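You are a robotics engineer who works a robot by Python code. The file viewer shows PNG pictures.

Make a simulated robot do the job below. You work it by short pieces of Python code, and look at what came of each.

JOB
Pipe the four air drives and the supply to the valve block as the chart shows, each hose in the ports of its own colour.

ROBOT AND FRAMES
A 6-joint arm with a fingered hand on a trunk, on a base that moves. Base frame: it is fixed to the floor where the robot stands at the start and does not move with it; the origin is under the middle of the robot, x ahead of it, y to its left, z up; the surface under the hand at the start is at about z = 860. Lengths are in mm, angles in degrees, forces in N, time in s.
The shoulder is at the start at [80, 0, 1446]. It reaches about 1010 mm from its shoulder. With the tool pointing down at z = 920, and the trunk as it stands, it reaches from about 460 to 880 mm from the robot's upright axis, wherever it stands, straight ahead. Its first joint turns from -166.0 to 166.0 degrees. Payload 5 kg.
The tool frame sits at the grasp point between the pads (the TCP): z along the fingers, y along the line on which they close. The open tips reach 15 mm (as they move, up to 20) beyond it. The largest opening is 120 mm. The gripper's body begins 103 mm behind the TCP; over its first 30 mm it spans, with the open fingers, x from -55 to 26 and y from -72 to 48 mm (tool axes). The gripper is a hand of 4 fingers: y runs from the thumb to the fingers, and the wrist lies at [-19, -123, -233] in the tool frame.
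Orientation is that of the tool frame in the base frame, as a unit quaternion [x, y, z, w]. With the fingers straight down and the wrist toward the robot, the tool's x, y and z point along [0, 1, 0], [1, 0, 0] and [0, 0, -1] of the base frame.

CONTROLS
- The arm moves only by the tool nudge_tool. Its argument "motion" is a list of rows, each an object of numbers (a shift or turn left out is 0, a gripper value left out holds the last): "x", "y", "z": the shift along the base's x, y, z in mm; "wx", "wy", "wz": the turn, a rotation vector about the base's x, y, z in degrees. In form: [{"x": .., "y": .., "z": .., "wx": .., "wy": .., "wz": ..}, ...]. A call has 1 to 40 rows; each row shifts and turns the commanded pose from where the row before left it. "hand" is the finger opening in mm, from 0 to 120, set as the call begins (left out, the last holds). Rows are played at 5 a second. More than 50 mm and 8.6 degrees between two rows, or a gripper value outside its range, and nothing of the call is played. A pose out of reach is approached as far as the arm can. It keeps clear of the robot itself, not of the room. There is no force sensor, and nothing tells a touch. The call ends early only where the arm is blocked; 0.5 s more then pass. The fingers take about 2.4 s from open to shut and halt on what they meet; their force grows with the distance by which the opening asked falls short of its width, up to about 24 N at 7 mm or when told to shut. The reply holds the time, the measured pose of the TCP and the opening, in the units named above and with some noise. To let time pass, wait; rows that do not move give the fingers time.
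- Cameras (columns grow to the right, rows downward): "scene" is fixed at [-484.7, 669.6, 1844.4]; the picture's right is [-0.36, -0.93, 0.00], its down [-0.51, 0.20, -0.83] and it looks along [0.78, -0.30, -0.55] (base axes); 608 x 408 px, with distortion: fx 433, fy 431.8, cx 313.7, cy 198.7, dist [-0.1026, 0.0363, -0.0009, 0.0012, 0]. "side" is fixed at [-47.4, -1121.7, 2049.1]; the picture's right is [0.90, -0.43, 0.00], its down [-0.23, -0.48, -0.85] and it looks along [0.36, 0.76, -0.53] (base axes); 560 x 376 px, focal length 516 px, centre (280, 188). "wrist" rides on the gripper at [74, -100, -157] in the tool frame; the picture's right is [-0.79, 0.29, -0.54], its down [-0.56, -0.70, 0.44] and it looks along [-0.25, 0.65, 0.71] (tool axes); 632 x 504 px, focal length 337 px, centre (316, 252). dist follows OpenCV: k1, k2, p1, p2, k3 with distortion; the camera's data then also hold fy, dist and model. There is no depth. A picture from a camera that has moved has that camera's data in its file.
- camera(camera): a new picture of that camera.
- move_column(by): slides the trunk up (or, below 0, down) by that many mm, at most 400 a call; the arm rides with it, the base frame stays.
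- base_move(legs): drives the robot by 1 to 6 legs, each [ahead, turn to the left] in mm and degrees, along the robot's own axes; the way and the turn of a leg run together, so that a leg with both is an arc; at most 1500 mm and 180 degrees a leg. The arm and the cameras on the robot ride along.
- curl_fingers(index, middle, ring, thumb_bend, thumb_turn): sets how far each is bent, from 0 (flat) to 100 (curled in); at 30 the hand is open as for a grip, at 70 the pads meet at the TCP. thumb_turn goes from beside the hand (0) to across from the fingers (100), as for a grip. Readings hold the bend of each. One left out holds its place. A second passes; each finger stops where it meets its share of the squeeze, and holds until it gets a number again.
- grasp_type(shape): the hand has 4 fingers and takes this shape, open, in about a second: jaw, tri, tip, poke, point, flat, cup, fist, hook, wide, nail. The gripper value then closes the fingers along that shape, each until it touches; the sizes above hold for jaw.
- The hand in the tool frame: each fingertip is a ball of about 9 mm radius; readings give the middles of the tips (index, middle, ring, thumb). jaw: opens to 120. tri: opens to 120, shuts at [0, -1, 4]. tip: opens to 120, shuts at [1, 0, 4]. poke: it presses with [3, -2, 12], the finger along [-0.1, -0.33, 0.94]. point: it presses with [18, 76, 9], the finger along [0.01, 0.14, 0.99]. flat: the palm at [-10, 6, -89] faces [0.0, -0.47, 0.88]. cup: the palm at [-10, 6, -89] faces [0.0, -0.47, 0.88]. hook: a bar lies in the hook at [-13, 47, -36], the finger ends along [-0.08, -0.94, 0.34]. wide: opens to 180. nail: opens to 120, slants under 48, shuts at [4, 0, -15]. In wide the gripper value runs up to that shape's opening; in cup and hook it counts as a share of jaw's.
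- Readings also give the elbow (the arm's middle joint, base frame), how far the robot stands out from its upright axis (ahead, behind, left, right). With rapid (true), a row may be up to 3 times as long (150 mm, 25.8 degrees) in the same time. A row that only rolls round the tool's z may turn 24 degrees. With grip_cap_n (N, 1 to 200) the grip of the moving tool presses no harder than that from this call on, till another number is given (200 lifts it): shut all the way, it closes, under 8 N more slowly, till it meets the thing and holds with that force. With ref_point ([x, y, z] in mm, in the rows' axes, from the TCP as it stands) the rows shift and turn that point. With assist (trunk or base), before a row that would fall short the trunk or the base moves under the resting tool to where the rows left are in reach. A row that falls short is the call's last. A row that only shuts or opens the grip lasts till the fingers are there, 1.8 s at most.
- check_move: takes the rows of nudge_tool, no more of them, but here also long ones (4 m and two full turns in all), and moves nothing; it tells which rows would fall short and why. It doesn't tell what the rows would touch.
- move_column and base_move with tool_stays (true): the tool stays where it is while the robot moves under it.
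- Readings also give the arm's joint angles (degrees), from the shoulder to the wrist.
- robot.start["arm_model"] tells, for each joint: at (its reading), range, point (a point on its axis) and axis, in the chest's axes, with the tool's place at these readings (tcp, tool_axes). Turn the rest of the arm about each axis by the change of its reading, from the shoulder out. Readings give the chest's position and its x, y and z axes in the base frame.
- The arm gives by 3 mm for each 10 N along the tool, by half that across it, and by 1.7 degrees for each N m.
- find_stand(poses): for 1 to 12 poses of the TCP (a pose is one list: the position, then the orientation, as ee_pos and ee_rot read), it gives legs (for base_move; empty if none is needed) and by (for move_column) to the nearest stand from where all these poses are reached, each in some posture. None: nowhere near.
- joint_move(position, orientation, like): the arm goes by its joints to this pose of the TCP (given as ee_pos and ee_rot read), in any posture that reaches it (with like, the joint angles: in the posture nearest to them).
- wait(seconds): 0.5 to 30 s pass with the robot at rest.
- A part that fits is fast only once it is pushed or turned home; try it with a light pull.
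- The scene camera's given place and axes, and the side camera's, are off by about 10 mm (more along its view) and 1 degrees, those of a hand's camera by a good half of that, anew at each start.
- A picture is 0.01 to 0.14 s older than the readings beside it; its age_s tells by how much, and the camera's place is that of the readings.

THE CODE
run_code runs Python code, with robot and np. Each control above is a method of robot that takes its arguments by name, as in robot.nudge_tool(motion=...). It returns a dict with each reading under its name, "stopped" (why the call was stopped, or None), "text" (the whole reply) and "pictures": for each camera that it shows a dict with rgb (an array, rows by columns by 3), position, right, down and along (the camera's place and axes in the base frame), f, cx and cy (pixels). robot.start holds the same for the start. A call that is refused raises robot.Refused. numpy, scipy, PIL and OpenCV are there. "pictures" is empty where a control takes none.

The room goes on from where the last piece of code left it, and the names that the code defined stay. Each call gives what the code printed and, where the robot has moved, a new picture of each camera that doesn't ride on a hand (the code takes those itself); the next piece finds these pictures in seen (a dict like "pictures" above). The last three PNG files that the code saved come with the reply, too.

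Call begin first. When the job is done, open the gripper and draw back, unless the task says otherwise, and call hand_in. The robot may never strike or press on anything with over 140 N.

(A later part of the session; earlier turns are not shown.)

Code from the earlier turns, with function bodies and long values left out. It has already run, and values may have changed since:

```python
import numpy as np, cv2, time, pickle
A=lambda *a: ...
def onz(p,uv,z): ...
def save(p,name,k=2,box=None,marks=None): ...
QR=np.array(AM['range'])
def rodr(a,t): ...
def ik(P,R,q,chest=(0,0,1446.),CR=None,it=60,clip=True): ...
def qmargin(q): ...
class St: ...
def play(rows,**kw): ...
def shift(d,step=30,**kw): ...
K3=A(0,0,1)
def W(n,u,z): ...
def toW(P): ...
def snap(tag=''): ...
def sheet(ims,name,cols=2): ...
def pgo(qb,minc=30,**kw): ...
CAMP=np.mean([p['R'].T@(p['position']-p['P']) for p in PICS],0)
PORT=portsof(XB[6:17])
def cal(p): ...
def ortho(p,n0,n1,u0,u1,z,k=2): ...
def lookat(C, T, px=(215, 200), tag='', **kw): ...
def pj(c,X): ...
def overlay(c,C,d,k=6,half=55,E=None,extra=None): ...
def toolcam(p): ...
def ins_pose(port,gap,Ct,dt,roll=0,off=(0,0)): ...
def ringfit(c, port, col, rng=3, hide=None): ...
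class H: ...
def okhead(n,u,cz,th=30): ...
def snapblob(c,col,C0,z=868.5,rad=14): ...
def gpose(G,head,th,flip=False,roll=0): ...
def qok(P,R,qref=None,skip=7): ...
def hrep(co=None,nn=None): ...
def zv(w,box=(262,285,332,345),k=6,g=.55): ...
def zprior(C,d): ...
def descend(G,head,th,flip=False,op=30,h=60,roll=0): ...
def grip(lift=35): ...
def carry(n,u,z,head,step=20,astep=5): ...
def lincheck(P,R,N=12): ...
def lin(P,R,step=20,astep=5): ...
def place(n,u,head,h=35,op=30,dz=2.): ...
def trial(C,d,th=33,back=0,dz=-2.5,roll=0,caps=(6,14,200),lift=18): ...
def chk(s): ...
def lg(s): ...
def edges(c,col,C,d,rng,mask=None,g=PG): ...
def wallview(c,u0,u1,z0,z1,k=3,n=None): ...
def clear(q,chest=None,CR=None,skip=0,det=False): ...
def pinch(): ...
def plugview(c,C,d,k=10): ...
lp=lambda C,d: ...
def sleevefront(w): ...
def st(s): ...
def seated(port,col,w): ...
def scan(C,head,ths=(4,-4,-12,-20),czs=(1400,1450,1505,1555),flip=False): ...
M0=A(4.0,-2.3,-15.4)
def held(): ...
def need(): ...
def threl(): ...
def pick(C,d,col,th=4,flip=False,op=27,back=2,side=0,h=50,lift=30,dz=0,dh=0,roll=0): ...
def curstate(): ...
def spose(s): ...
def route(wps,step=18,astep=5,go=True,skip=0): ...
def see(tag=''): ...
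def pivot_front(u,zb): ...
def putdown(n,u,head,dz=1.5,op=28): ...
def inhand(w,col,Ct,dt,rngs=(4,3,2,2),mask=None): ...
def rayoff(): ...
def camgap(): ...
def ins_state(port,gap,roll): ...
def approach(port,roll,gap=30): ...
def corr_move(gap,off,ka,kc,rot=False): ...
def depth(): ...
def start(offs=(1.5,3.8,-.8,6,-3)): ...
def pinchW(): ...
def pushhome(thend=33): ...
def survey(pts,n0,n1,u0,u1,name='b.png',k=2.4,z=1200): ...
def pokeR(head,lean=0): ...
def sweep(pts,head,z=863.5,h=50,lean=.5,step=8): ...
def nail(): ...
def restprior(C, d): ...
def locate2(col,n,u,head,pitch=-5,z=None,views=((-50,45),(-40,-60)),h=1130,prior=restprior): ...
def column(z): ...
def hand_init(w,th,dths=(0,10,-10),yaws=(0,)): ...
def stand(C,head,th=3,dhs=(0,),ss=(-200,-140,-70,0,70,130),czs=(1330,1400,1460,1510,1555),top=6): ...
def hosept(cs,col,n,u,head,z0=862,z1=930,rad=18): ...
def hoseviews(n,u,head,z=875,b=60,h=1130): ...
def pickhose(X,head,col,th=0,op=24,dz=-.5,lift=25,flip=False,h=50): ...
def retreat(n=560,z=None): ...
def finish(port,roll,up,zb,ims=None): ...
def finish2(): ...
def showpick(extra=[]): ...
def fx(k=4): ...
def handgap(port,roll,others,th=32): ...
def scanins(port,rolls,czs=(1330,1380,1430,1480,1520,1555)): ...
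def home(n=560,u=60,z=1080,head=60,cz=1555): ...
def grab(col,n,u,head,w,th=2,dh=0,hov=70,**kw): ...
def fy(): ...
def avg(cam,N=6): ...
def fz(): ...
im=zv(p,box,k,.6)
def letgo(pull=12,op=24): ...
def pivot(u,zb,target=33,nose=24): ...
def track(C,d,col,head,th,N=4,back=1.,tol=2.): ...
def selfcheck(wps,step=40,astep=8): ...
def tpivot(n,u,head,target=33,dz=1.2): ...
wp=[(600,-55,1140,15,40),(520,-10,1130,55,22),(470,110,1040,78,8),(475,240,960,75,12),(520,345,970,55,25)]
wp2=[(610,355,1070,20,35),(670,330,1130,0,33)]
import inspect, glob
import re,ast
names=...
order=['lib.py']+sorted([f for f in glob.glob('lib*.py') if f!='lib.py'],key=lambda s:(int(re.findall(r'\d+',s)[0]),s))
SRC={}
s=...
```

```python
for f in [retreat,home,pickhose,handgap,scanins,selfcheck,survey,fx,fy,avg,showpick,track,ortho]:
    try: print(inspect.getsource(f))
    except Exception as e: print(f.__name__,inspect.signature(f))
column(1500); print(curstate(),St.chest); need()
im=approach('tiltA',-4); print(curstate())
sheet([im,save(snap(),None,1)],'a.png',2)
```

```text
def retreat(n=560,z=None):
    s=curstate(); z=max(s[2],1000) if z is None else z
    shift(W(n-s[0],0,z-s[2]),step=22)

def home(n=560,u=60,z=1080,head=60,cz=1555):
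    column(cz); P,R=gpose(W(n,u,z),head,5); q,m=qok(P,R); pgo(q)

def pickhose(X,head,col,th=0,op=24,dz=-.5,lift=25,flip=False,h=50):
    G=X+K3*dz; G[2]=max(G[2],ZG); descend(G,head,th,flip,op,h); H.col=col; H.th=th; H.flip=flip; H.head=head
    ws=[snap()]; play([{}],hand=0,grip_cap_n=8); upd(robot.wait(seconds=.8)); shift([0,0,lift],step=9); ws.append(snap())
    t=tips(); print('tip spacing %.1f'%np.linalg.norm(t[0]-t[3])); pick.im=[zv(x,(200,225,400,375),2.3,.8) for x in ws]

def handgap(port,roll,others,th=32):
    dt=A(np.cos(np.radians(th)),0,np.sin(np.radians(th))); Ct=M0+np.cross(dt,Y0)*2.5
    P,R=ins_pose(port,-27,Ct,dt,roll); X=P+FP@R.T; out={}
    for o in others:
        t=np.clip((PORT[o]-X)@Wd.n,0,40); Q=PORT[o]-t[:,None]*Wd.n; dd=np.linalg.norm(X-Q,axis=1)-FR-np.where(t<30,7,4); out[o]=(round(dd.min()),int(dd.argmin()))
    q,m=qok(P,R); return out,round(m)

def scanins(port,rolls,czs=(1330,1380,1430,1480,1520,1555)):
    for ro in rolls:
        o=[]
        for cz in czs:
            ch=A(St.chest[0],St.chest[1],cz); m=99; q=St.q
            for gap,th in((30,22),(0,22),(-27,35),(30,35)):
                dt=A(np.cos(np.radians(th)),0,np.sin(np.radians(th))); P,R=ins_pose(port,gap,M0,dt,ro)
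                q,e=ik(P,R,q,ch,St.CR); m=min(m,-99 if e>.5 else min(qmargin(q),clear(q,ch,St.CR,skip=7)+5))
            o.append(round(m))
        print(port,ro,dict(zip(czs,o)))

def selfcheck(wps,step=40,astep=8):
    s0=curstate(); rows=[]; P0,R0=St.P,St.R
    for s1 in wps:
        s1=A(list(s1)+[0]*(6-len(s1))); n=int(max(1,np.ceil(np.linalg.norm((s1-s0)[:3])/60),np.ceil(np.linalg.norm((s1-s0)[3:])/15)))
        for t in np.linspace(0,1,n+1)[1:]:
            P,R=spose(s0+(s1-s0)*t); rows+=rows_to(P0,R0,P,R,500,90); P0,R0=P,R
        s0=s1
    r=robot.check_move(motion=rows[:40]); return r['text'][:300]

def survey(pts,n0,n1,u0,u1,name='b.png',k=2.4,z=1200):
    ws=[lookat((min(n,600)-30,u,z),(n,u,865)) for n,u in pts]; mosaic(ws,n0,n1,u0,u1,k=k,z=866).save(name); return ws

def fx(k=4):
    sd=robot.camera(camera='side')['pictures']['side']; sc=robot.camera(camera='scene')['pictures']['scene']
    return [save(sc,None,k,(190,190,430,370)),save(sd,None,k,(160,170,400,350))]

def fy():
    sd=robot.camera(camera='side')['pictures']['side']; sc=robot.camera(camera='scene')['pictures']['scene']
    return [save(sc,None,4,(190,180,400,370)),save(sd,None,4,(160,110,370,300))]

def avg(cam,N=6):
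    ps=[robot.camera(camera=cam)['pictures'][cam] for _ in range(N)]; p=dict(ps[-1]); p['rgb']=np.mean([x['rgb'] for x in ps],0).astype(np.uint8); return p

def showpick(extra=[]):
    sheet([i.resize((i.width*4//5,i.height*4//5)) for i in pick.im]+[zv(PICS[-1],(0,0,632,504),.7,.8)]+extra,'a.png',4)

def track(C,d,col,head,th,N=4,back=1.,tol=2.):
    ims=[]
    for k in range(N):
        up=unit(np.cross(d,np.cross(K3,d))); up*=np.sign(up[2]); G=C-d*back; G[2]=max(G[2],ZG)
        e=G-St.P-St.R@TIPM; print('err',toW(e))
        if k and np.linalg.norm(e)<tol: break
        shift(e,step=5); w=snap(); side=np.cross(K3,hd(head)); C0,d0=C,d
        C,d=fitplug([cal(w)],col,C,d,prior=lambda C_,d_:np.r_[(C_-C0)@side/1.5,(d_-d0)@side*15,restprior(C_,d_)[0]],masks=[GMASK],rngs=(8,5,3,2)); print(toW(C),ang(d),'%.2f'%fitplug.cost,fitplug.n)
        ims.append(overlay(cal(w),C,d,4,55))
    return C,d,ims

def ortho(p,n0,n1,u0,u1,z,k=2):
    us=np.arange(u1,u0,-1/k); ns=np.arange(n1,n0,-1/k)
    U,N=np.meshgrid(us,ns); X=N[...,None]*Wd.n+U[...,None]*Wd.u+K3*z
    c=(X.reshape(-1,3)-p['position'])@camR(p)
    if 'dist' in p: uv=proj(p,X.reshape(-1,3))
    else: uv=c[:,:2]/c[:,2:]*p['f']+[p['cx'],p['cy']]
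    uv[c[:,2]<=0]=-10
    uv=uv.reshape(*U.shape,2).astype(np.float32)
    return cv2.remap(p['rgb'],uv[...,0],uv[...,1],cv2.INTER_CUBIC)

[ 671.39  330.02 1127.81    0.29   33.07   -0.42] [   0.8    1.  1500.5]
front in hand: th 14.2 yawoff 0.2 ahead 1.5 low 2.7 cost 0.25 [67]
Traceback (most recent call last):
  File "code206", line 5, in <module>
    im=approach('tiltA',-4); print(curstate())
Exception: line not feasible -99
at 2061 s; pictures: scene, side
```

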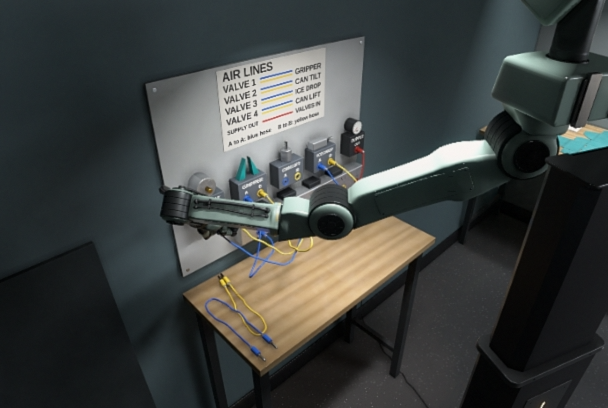

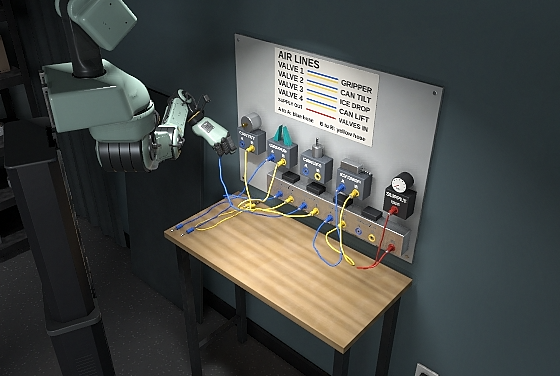

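```python
print(curstate(),St.q.round())
w=snap(); im1=overlay(toolcam(w),H.C,H.d,4,52)
hand_init(w,24); im2=overlay(toolcam(w),H.C,H.d,4,52)
sheet([im1,im2,save(w,None,1)],'a.png',3)
scanins('tiltA',[-4,0,4],czs=(1400,1440,1470,1500,1520,1555))
```

```text
[ 687.79  307.48 1140.09   -4.09   22.82   -2.77] [ -66.   59.    0.   38.  -45. -111.  134.]
in hand: th 14.2 yawoff 0.2 ahead 1.5 low 2.6 cost 0.27 [67]
tiltA -4 {1400: -99, 1440: 0, 1470: 3, 1500: 5, 1520: 8, 1555: -99}
tiltA 0 {1400: -99, 1440: -99, 1470: 2, 1500: 5, 1520: 7, 1555: 11}
tiltA 4 {1400: -99, 1440: -99, 1470: 2, 1500: 5, 1520: 7, 1555: 11}
at 2061 s; pictures: scene, side, a.png
```

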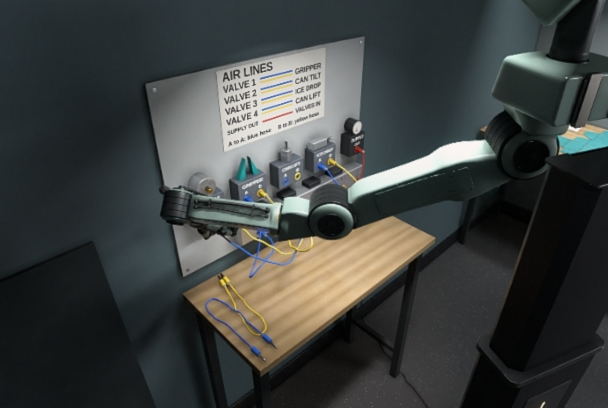

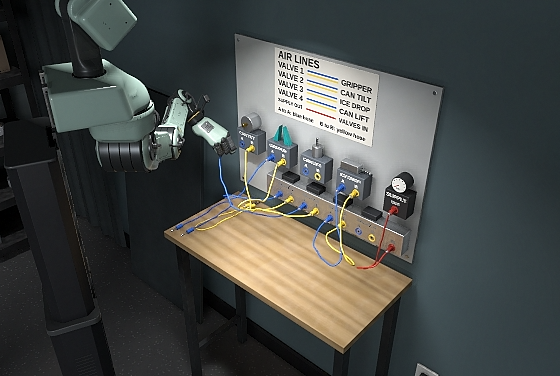

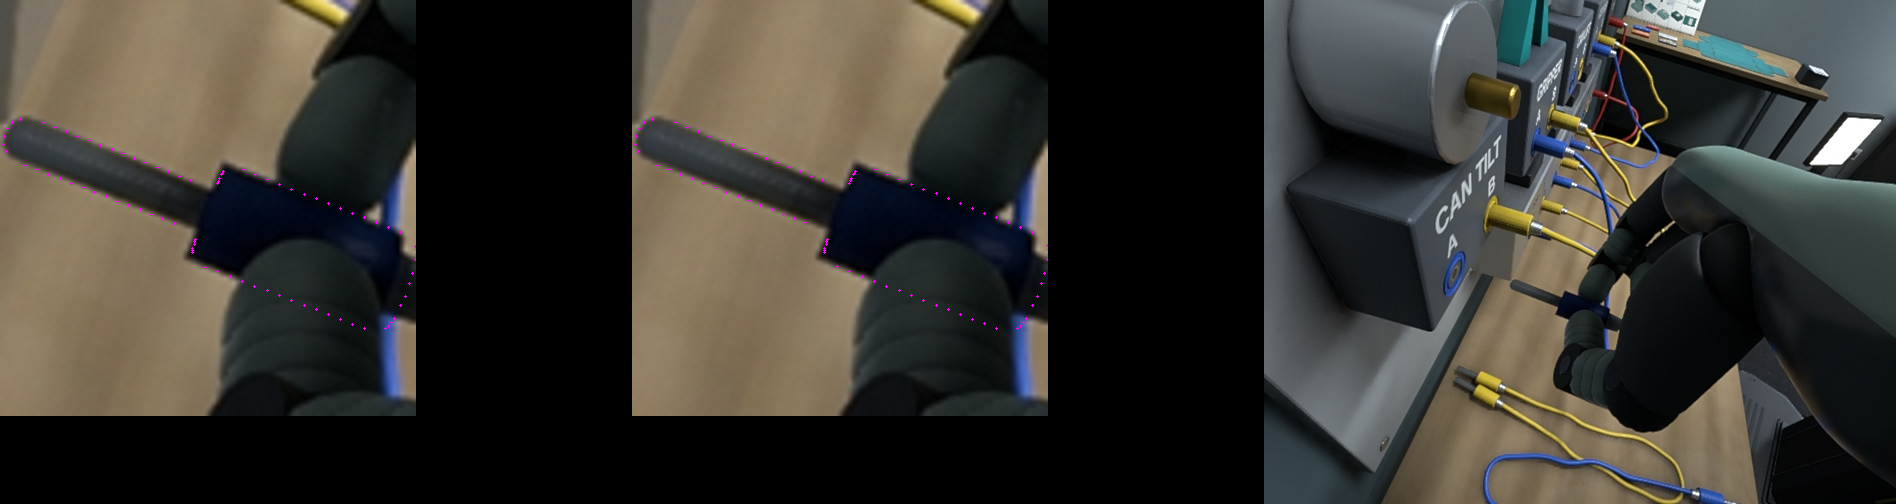

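```python
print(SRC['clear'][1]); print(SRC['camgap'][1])
for u in (300,315,328):
    print(u,route([(690,u,1100,0,38),(704,u,1092,0,38),(738,u,1092,0,38),(738,u,1099,0,39),(738,u,1099,0,60),(738,u,1091,0,60),(704,u,1091,0,60)],go=False),
      route([(690,u,1100,0,38),(704,u,1092,0,38),(738,u,1092,0,38),(738,u,1099,0,39),(738,u,1099,0,60),(738,u,1091,0,60),(704,u,1091,0,60)],go=False,skip=7))
    P,R=spose(A(738,u,1099,0,38,0)); print(' cam',toW(P+R@CAMP))
print(toW(St.P+St.R@CAMP))
```

```text
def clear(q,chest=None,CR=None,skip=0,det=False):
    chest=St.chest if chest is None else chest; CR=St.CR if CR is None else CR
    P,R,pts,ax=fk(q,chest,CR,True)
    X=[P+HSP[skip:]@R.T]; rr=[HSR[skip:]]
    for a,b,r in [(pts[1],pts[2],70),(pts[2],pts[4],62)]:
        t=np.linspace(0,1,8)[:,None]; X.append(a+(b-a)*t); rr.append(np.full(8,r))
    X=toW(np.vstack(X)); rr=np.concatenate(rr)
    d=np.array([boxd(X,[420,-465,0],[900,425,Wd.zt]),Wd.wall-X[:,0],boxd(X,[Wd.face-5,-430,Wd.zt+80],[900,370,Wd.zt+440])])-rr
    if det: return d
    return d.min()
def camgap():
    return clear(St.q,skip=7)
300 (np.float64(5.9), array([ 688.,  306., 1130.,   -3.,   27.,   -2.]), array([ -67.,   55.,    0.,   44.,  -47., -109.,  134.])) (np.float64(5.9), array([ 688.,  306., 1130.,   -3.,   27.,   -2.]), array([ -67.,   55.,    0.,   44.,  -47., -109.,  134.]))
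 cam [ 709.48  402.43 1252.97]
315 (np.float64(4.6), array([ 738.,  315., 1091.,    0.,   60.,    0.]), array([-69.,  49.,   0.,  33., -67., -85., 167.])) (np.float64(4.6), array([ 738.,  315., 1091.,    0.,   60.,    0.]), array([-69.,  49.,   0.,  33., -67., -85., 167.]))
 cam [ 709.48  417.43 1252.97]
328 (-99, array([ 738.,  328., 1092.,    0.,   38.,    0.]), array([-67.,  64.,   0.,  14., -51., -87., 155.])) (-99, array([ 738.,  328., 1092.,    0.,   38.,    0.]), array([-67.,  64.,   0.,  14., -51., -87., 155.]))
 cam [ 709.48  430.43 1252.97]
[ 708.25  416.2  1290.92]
at 2061 s; pictures: none, as the robot has not moved
```

```python
route([(686,305,1098,0,38)],step=12); im0=see('pre')
im=pivot(305,1115.2,target=36); print(curstate())
sheet([im0,zv(pivot.w,(180,220,400,400),2.3,.7),im],'a.png',3)
```

```text
pre in hand: th 20.5 yawoff 3.2 ahead 2.7 low 3.5 cost 0.36 [63]
in hand: th 36.2 yawoff 4.0 ahead 3.1 low 5.1 cost 0.25 [66]
[ 702.33  305.32 1094.05    0.01   60.05    0.03]
at 2069 s; pictures: scene, side, a.png
```

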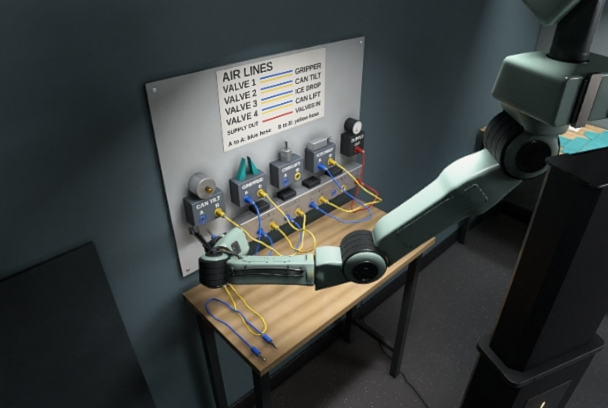

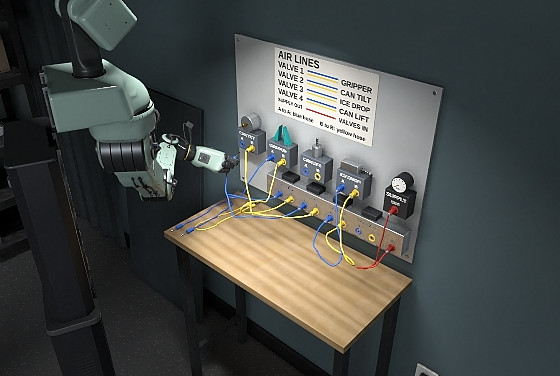

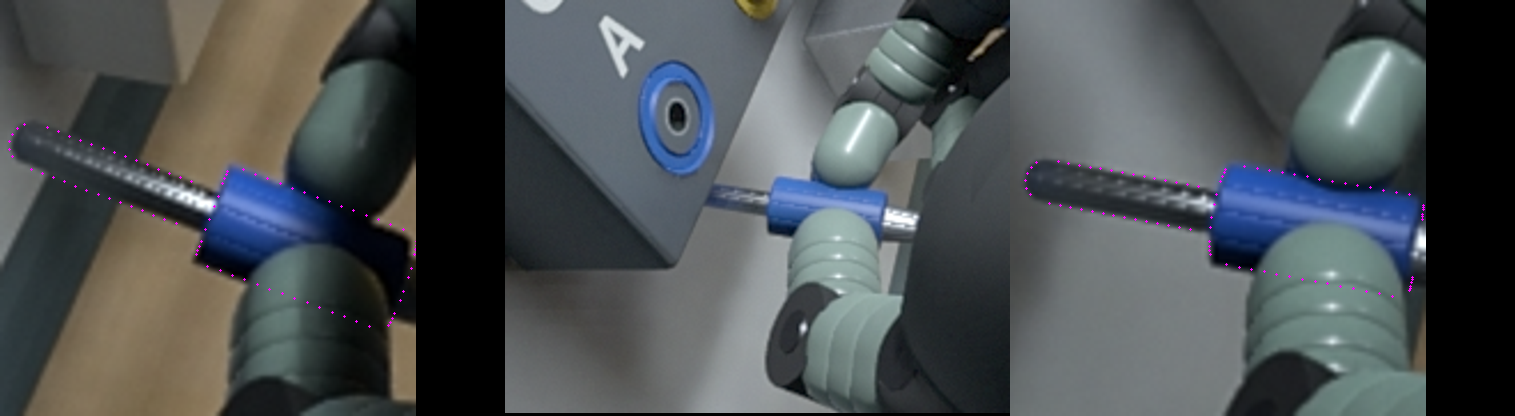

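```python
route([(690,307,1105,0,55),(690,309,1135,0,36)],step=12); im0=see('pre')
im=approach('tiltA',-4); print(curstate())
finish2(); print(curstate())
```

```text
pre in hand: th 33.2 yawoff 2.5 ahead 2.6 low 6.2 cost 0.35 [61]
front in hand: th 32.3 yawoff 3.7 ahead 2.6 low 6.1 cost 0.31 [66]
[ 703.72  306.29 1142.02   -1.8    32.47   -3.33]
off 1.5 th 22.8 e [-3.5   1.24  2.11] along -2.4 clear 39 depth -0.1 pushed 0.3 turned 0.9
off 3.8 th 25.6 e [-2.81 -3.26 -3.71] along 4.9 clear 38 depth 0.5 pushed 1.0 turned 2.7
off -0.8 th 23.5 e [-5.07 -0.44  1.09] along -0.6 clear 36 depth -3.5 pushed -0.3 turned 2.4
off 6 th 21.3 e [-3.47 -2.66 -5.16] along 5.8 clear 37 depth 0.9 pushed 0.1 turned 0.6
off -3 th 39.4 e [-3.46  4.61  7.62] along -8.8 clear 53 depth 6.8 pushed -2.3 turned 9.1
a [-41.38  -0.   -12.9 ] clr 42; 5 [-41.66  -2.31 -12.32] clr 41; 5 [-41.66  -2.31 -12.42] clr 41; 5 [-39.32  -2.66 -11.72] clr 39; 5 [-38.76  -3.88 -12.72] clr 39; 5 [-37.87  -4.08 -10.72] clr 38; last [-36.23  -5.07 -11.12] clr 36; Traceback (most recent call last):
  File "code210", line 3, in <module>
    finish2(); print(curstate())
    ~~~~~~~^^
  File "code102", line 5, in finish2
    if ok: pushhome(); letgo(); ims+=pushhome.im[1:]+letgo.im[1:]
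           ~~~~~~~~^^
Exception: plug not in the pinch: [  6.3   3.6 -15.5   1.6  -7.3 -16.7]
at 2117 s; pictures: scene, side, a.png
```

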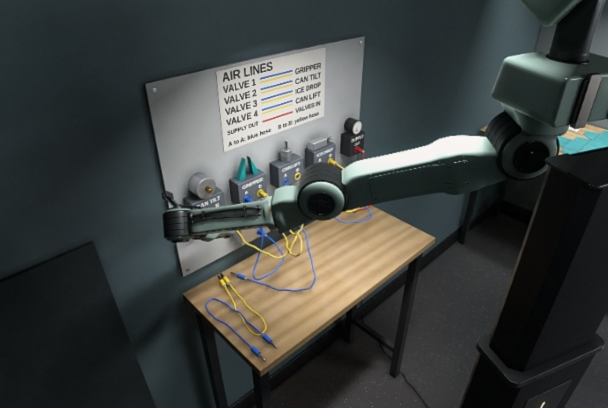

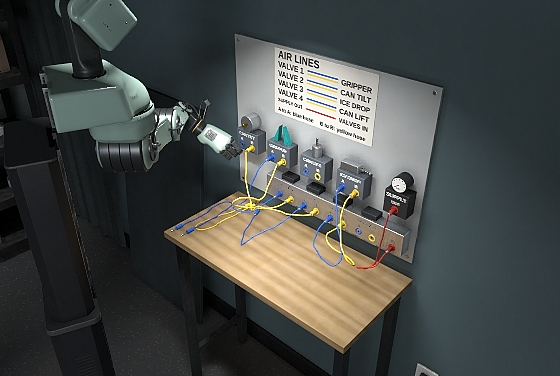

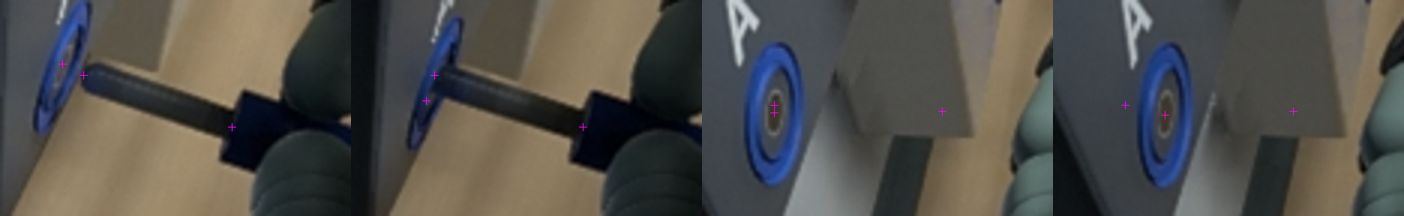

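```python
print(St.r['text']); print(St.q.round(),curstate(),toW(St.P))
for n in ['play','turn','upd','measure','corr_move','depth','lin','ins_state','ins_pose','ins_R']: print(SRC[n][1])
sheet([save(snap(),None,1)]+fx(3),'a.png',3)
```

```text
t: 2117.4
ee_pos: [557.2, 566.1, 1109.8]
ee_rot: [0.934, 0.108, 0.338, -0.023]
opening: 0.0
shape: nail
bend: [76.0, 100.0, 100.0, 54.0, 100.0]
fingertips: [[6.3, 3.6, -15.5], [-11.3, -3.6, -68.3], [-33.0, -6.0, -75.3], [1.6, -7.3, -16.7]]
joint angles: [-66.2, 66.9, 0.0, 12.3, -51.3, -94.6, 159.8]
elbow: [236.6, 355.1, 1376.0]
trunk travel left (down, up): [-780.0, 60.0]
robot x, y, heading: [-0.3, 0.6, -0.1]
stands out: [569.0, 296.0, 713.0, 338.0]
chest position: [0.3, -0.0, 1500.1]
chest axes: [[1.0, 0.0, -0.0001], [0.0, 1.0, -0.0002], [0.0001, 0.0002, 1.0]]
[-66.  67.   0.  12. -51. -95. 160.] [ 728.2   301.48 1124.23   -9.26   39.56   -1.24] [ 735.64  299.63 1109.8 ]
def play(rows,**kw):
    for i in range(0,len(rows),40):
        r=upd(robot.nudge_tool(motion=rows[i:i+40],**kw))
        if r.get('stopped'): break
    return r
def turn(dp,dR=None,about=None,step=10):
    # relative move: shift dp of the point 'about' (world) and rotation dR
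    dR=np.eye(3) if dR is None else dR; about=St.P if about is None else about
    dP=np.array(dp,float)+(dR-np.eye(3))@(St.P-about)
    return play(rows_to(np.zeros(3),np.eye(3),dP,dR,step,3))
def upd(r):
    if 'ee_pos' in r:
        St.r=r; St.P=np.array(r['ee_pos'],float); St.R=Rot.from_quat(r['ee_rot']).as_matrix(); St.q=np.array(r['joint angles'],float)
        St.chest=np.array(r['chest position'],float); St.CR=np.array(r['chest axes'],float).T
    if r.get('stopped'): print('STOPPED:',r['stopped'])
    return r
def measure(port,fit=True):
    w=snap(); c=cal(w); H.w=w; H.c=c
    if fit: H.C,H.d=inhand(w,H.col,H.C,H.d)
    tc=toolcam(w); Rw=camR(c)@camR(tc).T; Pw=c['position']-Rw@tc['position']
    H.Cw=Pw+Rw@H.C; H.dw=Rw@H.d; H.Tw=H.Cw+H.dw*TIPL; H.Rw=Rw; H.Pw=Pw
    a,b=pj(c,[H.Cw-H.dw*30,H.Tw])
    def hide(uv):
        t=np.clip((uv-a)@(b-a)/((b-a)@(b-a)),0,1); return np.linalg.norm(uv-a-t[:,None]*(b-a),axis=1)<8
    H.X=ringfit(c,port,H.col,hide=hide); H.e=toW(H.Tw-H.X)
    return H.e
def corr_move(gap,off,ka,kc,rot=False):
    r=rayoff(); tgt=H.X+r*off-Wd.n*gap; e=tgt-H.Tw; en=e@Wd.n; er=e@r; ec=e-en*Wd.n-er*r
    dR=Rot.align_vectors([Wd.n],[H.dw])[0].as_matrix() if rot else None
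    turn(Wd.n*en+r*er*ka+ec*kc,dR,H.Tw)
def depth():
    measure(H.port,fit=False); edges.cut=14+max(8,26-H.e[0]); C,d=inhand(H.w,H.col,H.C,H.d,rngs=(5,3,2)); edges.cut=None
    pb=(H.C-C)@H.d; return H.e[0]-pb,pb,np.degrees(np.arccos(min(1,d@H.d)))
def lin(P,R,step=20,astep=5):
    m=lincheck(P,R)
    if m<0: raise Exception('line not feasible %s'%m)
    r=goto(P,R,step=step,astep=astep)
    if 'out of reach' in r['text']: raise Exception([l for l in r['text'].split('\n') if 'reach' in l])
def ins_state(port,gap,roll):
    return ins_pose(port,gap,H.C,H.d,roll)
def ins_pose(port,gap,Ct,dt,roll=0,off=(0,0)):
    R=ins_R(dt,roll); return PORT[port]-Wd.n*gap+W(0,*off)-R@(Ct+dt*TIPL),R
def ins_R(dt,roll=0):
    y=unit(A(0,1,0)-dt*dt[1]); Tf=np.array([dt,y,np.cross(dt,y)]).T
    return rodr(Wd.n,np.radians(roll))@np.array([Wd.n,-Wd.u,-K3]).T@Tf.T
at 2120 s; pictures: scene, side
```

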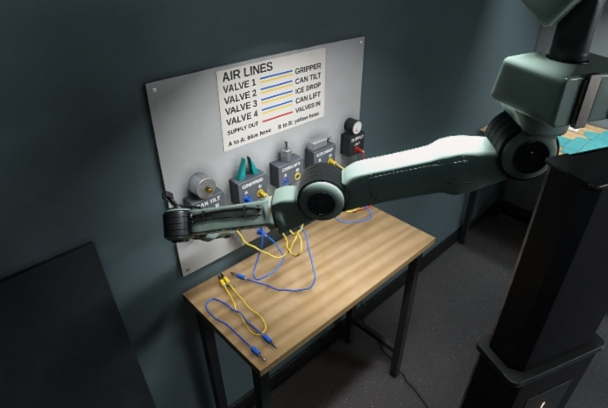

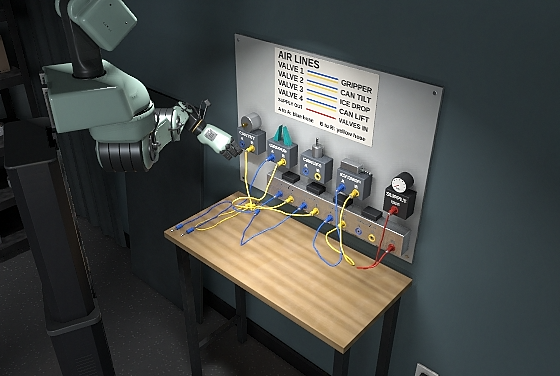

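```python
play([{}],hand=27)
route([(690,303,1135,-3,42),(660,295,1170,0,48),(610,270,1210,10,50,0)],step=16)
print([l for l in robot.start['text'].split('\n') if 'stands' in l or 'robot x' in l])
column(1555)
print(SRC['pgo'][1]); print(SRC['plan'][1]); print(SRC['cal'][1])
sheet(fx(3),'a.png',2)
```

```text
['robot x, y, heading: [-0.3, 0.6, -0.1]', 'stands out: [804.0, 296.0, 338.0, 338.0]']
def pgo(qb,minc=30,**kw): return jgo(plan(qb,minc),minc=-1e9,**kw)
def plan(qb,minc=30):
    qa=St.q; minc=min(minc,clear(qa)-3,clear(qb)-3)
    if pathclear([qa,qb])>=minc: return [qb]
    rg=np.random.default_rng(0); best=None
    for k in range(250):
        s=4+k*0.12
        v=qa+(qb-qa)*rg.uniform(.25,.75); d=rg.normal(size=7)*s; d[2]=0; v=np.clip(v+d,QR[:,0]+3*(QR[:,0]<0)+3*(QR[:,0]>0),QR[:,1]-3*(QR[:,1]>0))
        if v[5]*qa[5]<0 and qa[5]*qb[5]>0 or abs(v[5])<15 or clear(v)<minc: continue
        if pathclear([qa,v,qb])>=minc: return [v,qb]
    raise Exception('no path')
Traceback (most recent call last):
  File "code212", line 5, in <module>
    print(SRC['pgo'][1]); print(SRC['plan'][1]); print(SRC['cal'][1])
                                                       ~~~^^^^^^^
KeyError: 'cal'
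at 2128 s; pictures: scene, side
```

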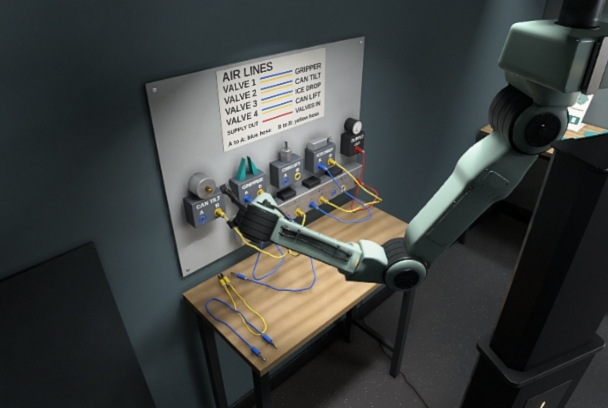

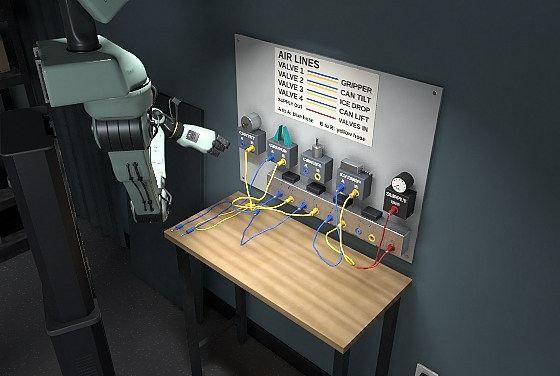

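```python
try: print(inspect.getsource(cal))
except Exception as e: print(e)
print([l for f in order for l in open(f).read().split('\n') if 'cal=' in l or 'def cal' in l])
w=lookat((380,330,1250),(200,100,100)); print(curstate(),St.q.round())
save(w,'a.png',2); wb=w
```

```text
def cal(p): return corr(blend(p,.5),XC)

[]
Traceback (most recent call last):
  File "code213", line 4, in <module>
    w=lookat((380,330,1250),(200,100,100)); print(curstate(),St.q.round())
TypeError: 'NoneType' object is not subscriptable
at 2128 s; pictures: none, as the robot has not moved
```

```python
wb=None
for C,T in [((520,250,1200),(300,150,100)),((480,300,1250),(330,200,100)),((450,150,1200),(330,100,100)),((450,0,1200),(330,0,100)),((470,100,1150),(400,100,100))]:
    try: wb=lookat(C,T,px=(230,180)); print(C,T); break
    except TypeError: pass
print(curstate(),St.q.round()); save(wb,'a.png',2)
```

```text
(520, 250, 1200) (300, 150, 100)
[ 553.18  180.94 1029.7   166.21    5.     53.77] [ -51.   38.    0.   58.   -8. -111.  -44.]
at 2134 s; pictures: scene, side, a.png
```

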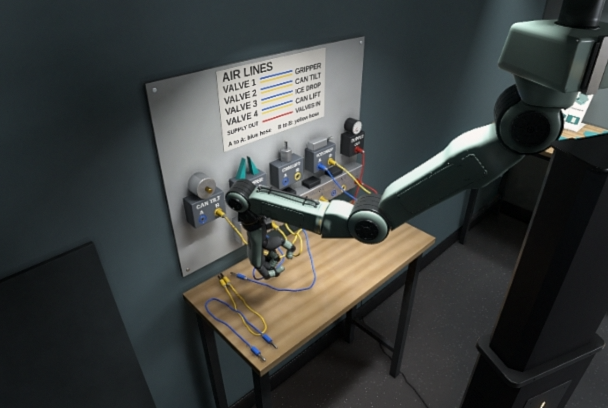

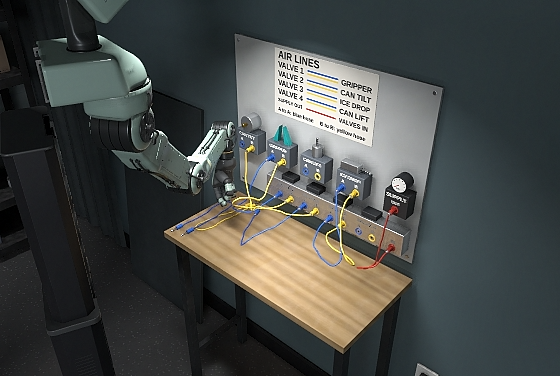

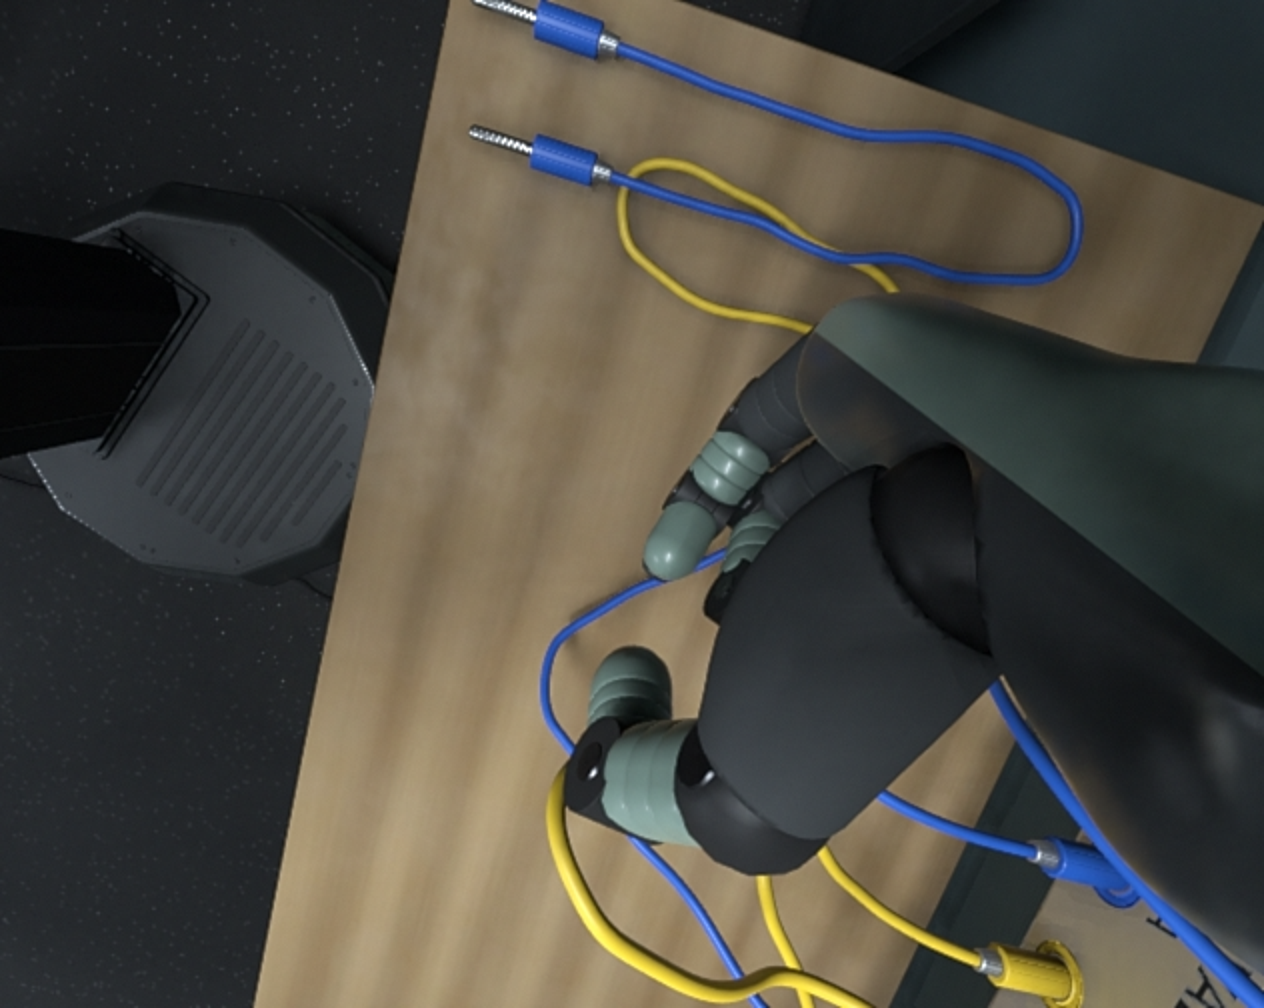

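```python
shift(W(-20,10,60),step=15); shift(W(-30,0,70),step=20)
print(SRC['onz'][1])
c=cal(wb)
for z in (150,250,330):
    print(z,[tuple(onz(c,np.array(p)/2,z)[:2].round()) for p in [(180,183),(278,205),(385,270),(138,212),(245,225),(330,292),(375,392),(352,500),(230,575),(130,560),(60,508),(205,298),(103,455)]])
sheet(fx(3),'a.png',2)
```

```text
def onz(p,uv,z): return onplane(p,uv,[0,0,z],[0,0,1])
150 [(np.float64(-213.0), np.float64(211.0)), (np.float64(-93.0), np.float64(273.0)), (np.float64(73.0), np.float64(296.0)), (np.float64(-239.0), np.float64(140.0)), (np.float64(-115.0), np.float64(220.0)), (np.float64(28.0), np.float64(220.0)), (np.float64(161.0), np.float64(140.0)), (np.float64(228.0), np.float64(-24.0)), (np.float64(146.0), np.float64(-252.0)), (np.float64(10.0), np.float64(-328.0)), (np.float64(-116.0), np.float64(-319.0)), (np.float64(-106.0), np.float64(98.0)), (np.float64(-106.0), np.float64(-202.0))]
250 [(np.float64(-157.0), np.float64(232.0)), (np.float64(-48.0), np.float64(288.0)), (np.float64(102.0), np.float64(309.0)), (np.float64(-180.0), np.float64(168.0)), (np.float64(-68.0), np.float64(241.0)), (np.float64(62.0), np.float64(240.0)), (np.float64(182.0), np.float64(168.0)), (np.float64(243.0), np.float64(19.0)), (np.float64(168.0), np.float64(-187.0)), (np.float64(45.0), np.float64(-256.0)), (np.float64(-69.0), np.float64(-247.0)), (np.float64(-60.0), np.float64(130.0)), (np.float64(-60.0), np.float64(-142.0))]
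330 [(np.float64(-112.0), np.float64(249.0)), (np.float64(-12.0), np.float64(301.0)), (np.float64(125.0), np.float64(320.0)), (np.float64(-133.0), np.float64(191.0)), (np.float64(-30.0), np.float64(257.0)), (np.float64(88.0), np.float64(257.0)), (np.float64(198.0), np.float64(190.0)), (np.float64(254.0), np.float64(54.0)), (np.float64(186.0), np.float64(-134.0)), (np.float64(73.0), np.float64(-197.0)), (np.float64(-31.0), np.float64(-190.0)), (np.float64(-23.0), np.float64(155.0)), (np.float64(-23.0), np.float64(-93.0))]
at 2136 s; pictures: scene, side, a.png
```

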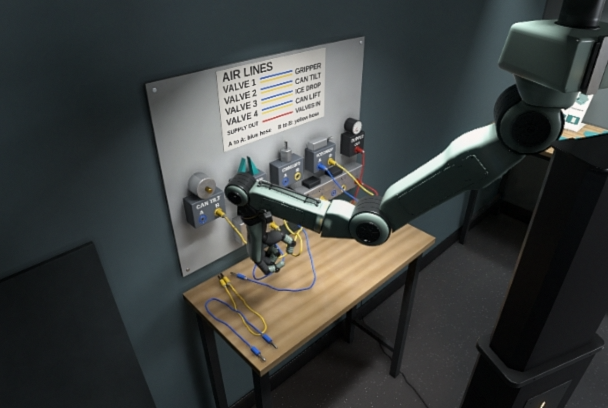

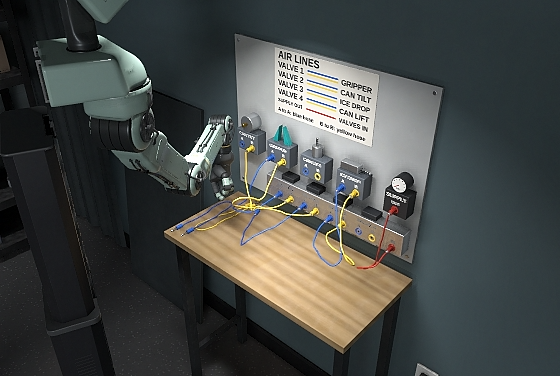

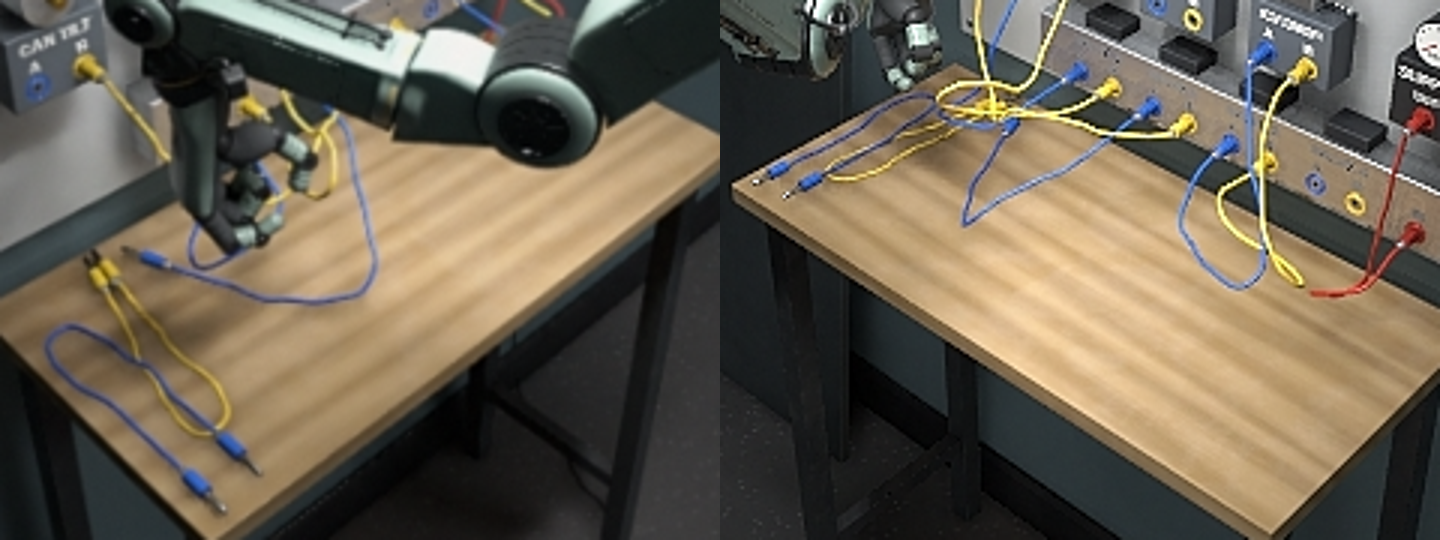

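```python
def basetest(turn_,fw,cz=1555):
    CR=rodr(K3,np.radians(turn_)); ch=CR[:,0]*fw+K3*cz; out={}
    for port,ro in (('tiltA',-12),('tiltA',-4),('liftA',0),('liftB',15),('v4A',45),('v4B',18)):
        best=None
        for sd in ([0,30,0,50,-40,-90,140],[-30,30,0,50,-40,-90,140],[30,30,0,50,0,-90,100]):
            q=A(*sd); m=99; e4=180
            for gap,th in ((30,18),(0,22),(-27,35),(30,35)):
                dt=A(np.cos(np.radians(th)),0,np.sin(np.radians(th))); P,R=ins_pose(port,gap,M0,dt,ro)
                q,e=ik(P,R,q,ch,CR); m=min(m,-99 if e>.5 else min(qmargin(q),clear(q,ch,CR,skip=7)+5)); e4=min(e4,q[3])
            if best is None or m>best[0]: best=(round(m),round(e4),round(q[6]))
        out[port+'%+d'%ro]=best
    return out
for t,f in ((0,0),(45,0),(45,60),(60,70),(70,90),(90,80)):
    for cz in (1555,1480): print(t,f,cz,basetest(t,f,cz))
print(QR, handgap('tiltA',-12,['tiltB']),handgap('tiltA',-8,['tiltB']))
```

```text
0 0 1555 {'tiltA-12': (-99, 24, 143), 'tiltA-4': (-99, 2, 139), 'liftA+0': (9, 84, 106), 'liftB+15': (9, 91, 103), 'v4A+45': (24, 55, 84), 'v4B+18': (24, 62, 85)}
0 0 1480 {'tiltA-12': (-99, 2, 172), 'tiltA-4': (3, 32, 130), 'liftA+0': (2, 90, 98), 'liftB+15': (-99, 96, 97), 'v4A+45': (20, 67, 87), 'v4B+18': (24, 73, 83)}
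45 0 1555 {'tiltA-12': (8, 28, 131), 'tiltA-4': (7, 44, 131), 'liftA+0': (12, 87, 101), 'liftB+15': (11, 91, 97), 'v4A+45': (24, 43, 78), 'v4B+18': (24, 54, 79)}
45 0 1480 {'tiltA-12': (0, 44, 121), 'tiltA-4': (-99, 54, 122), 'liftA+0': (4, 93, 94), 'liftB+15': (1, 96, 92), 'v4A+45': (22, 58, 81), 'v4B+18': (24, 66, 77)}
45 60 1555 {'tiltA-12': (-99, 59, 125), 'tiltA-4': (-99, 66, 126), 'liftA+0': (9, 100, 98), 'liftB+15': (8, 102, 93), 'v4A+45': (24, 57, 73), 'v4B+18': (24, 66, 72)}
45 60 1480 {'tiltA-12': (-99, 67, 115), 'tiltA-4': (-99, 74, 116), 'liftA+0': (1, 106, 90), 'liftB+15': (-99, 107, 88), 'v4A+45': (17, 69, 77), 'v4B+18': (24, 77, 72)}
60 70 1555 {'tiltA-12': (0, 64, 121), 'tiltA-4': (-99, 71, 122), 'liftA+0': (12, 99, 95), 'liftB+15': (10, 99, 90), 'v4A+45': (24, 45, 70), 'v4B+18': (24, 57, 69)}
60 70 1480 {'tiltA-12': (-99, 72, 111), 'tiltA-4': (-99, 78, 113), 'liftA+0': (4, 104, 87), 'liftB+15': (-99, 104, 86), 'v4A+45': (21, 59, 74), 'v4B+18': (24, 69, 69)}
70 90 1555 {'tiltA-12': (1, 69, 118), 'tiltA-4': (1, 75, 119), 'liftA+0': (15, 98, 92), 'liftB+15': (12, 97, 86), 'v4A+45': (24, 29, 67), 'v4B+18': (24, 48, 66)}
70 90 1480 {'tiltA-12': (-99, 77, 108), 'tiltA-4': (-99, 82, 110), 'liftA+0': (6, 104, 85), 'liftB+15': (2, 102, 83), 'v4A+45': (24, 50, 71), 'v4B+18': (24, 62, 66)}
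90 80 1555 {'tiltA-12': (7, 59, 119), 'tiltA-4': (7, 65, 119), 'liftA+0': (19, 86, 92), 'liftB+15': (17, 84, 87), 'v4A+45': (-99, 24, 63), 'v4B+18': (-99, 14, 68)}
90 80 1480 {'tiltA-12': (1, 67, 109), 'tiltA-4': (-99, 73, 110), 'liftA+0': (11, 92, 85), 'liftB+15': (8, 89, 84), 'v4A+45': (-99, 14, 70), 'v4B+18': (24, 37, 68)}
[[-164.  164.]
 [ -66.  124.]
 [   0.    0.]
 [   2.  147.]
 [-164.  164.]
 [-115.  115.]
 [-172.  172.]] ({'tiltB': (11, 2)}, -99) ({'tiltB': (9, 2)}, -99)
at 2136 s; pictures: none, as the robot has not moved
```

```python
for t in (60,75,90,105):
    for f in (0,30,60,90):
        o=basetest(t,f,1555); print(t,f,o)
```

```text
60 0 {'tiltA-12': (8, 31, 129), 'tiltA-4': (7, 45, 129), 'liftA+0': (14, 86, 100), 'liftB+15': (12, 88, 95), 'v4A+45': (24, 31, 76), 'v4B+18': (24, 46, 78)}
60 30 {'tiltA-12': (4, 49, 125), 'tiltA-4': (4, 58, 126), 'liftA+0': (13, 92, 98), 'liftB+15': (11, 93, 93), 'v4A+45': (24, 38, 73), 'v4B+18': (24, 52, 74)}
60 60 {'tiltA-12': (1, 61, 122), 'tiltA-4': (1, 68, 123), 'liftA+0': (12, 97, 95), 'liftB+15': (10, 98, 90), 'v4A+45': (24, 43, 71), 'v4B+18': (24, 56, 70)}
60 90 {'tiltA-12': (-99, 70, 120), 'tiltA-4': (-99, 76, 121), 'liftA+0': (12, 102, 93), 'liftB+15': (9, 102, 88), 'v4A+45': (24, 47, 68), 'v4B+18': (24, 59, 67)}
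75 0 {'tiltA-12': (10, 28, 129), 'tiltA-4': (9, 43, 128), 'liftA+0': (16, 82, 99), 'liftB+15': (14, 84, 95), 'v4A+45': (-99, 18, 74), 'v4B+18': (24, 36, 77)}
75 30 {'tiltA-12': (6, 47, 124), 'tiltA-4': (6, 56, 125), 'liftA+0': (16, 87, 97), 'liftB+15': (14, 88, 92), 'v4A+45': (-99, 2, -172), 'v4B+18': (24, 38, 74)}
75 60 {'tiltA-12': (4, 59, 121), 'tiltA-4': (4, 66, 121), 'liftA+0': (16, 92, 94), 'liftB+15': (13, 91, 89), 'v4A+45': (-99, 2, -172), 'v4B+18': (24, 40, 70)}
75 90 {'tiltA-12': (2, 68, 118), 'tiltA-4': (2, 74, 119), 'liftA+0': (16, 96, 91), 'liftB+15': (13, 94, 86), 'v4A+45': (-99, 2, -172), 'v4B+18': (24, 41, 66)}
90 0 {'tiltA-12': (10, 12, 129), 'tiltA-4': (12, 38, 128), 'liftA+0': (18, 78, 99), 'liftB+15': (16, 80, 94), 'v4A+45': (-99, 4, -170), 'v4B+18': (-99, 2, 81)}
90 30 {'tiltA-12': (10, 40, 125), 'tiltA-4': (9, 51, 124), 'liftA+0': (18, 81, 96), 'liftB+15': (16, 82, 91), 'v4A+45': (-99, 22, 70), 'v4B+18': (-99, 12, 74)}
90 60 {'tiltA-12': (8, 52, 121), 'tiltA-4': (7, 60, 121), 'liftA+0': (19, 84, 94), 'liftB+15': (17, 83, 89), 'v4A+45': (-99, 22, 66), 'v4B+18': (-99, 2, 75)}
90 90 {'tiltA-12': (7, 61, 118), 'tiltA-4': (6, 68, 118), 'liftA+0': (20, 87, 91), 'liftB+15': (17, 84, 86), 'v4A+45': (-99, 25, 62), 'v4B+18': (-99, 2, 69)}
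105 0 {'tiltA-12': (-99, 2, 172), 'tiltA-4': (15, 26, 129), 'liftA+0': (20, 73, 100), 'liftB+15': (19, 74, 95), 'v4A+45': (-99, 2, -172), 'v4B+18': (-99, 10, 78)}
105 30 {'tiltA-12': (14, 25, 126), 'tiltA-4': (13, 40, 125), 'liftA+0': (21, 74, 97), 'liftB+15': (20, 74, 92), 'v4A+45': (-99, 5, 65), 'v4B+18': (-99, 2, 73)}
105 60 {'tiltA-12': (13, 40, 122), 'tiltA-4': (12, 50, 122), 'liftA+0': (22, 75, 95), 'liftB+15': (21, 73, 89), 'v4A+45': (-99, 9, 62), 'v4B+18': (-99, 3, 74)}
105 90 {'tiltA-12': (12, 49, 119), 'tiltA-4': (11, 56, 119), 'liftA+0': (24, 76, 92), 'liftB+15': (22, 73, 87), 'v4A+45': (-99, 5, 60), 'v4B+18': (-99, 8, 69)}
at 2136 s; pictures: none, as the robot has not moved
```

```python
shift(W(-20,0,70),step=20)
q,m=qok(*gpose(W(520,120,1220),10,45)); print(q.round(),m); pgo(q)
def refcheck(ports=(('liftA','blue'),('liftB','yellow'),('v4A','blue'),('v4B','yellow'))):
    w=snap(); c=cal(w)
    for p,col in ports:
        try: print(p,pj(c,[PORT[p]]).round(),toW(ringfit(c,p,col)-PORT[p]).round(1))
        except Exception as e: print(p,'fail',e)
    return w
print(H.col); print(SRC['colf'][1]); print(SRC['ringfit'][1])
w=snap(); save(w,'a.png',1.5)
```

```text
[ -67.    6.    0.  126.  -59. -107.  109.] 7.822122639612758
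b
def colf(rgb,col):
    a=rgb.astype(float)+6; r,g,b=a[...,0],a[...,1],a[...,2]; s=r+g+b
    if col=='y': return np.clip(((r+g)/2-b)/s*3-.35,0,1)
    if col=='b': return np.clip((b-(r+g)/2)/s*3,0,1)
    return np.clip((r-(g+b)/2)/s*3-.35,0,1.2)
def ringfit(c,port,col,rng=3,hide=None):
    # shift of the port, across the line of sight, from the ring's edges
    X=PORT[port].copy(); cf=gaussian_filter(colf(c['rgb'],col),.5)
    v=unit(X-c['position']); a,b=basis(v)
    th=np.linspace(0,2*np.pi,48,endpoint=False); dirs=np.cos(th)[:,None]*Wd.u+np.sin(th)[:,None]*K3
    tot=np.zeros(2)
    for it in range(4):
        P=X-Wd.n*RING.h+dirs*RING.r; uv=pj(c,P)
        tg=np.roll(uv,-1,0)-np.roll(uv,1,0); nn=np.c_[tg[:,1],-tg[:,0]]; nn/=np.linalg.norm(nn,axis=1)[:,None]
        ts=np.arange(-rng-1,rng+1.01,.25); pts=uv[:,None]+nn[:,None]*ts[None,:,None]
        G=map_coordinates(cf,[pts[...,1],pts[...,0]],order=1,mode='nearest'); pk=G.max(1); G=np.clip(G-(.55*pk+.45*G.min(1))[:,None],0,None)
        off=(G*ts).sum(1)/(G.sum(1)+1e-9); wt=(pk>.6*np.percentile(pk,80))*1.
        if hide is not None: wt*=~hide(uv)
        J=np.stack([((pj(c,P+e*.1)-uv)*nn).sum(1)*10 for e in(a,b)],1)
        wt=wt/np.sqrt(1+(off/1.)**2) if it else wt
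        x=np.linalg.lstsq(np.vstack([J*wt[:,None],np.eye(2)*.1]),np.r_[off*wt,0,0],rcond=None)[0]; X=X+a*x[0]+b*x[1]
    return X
at 2143 s; pictures: scene, side, a.png
```

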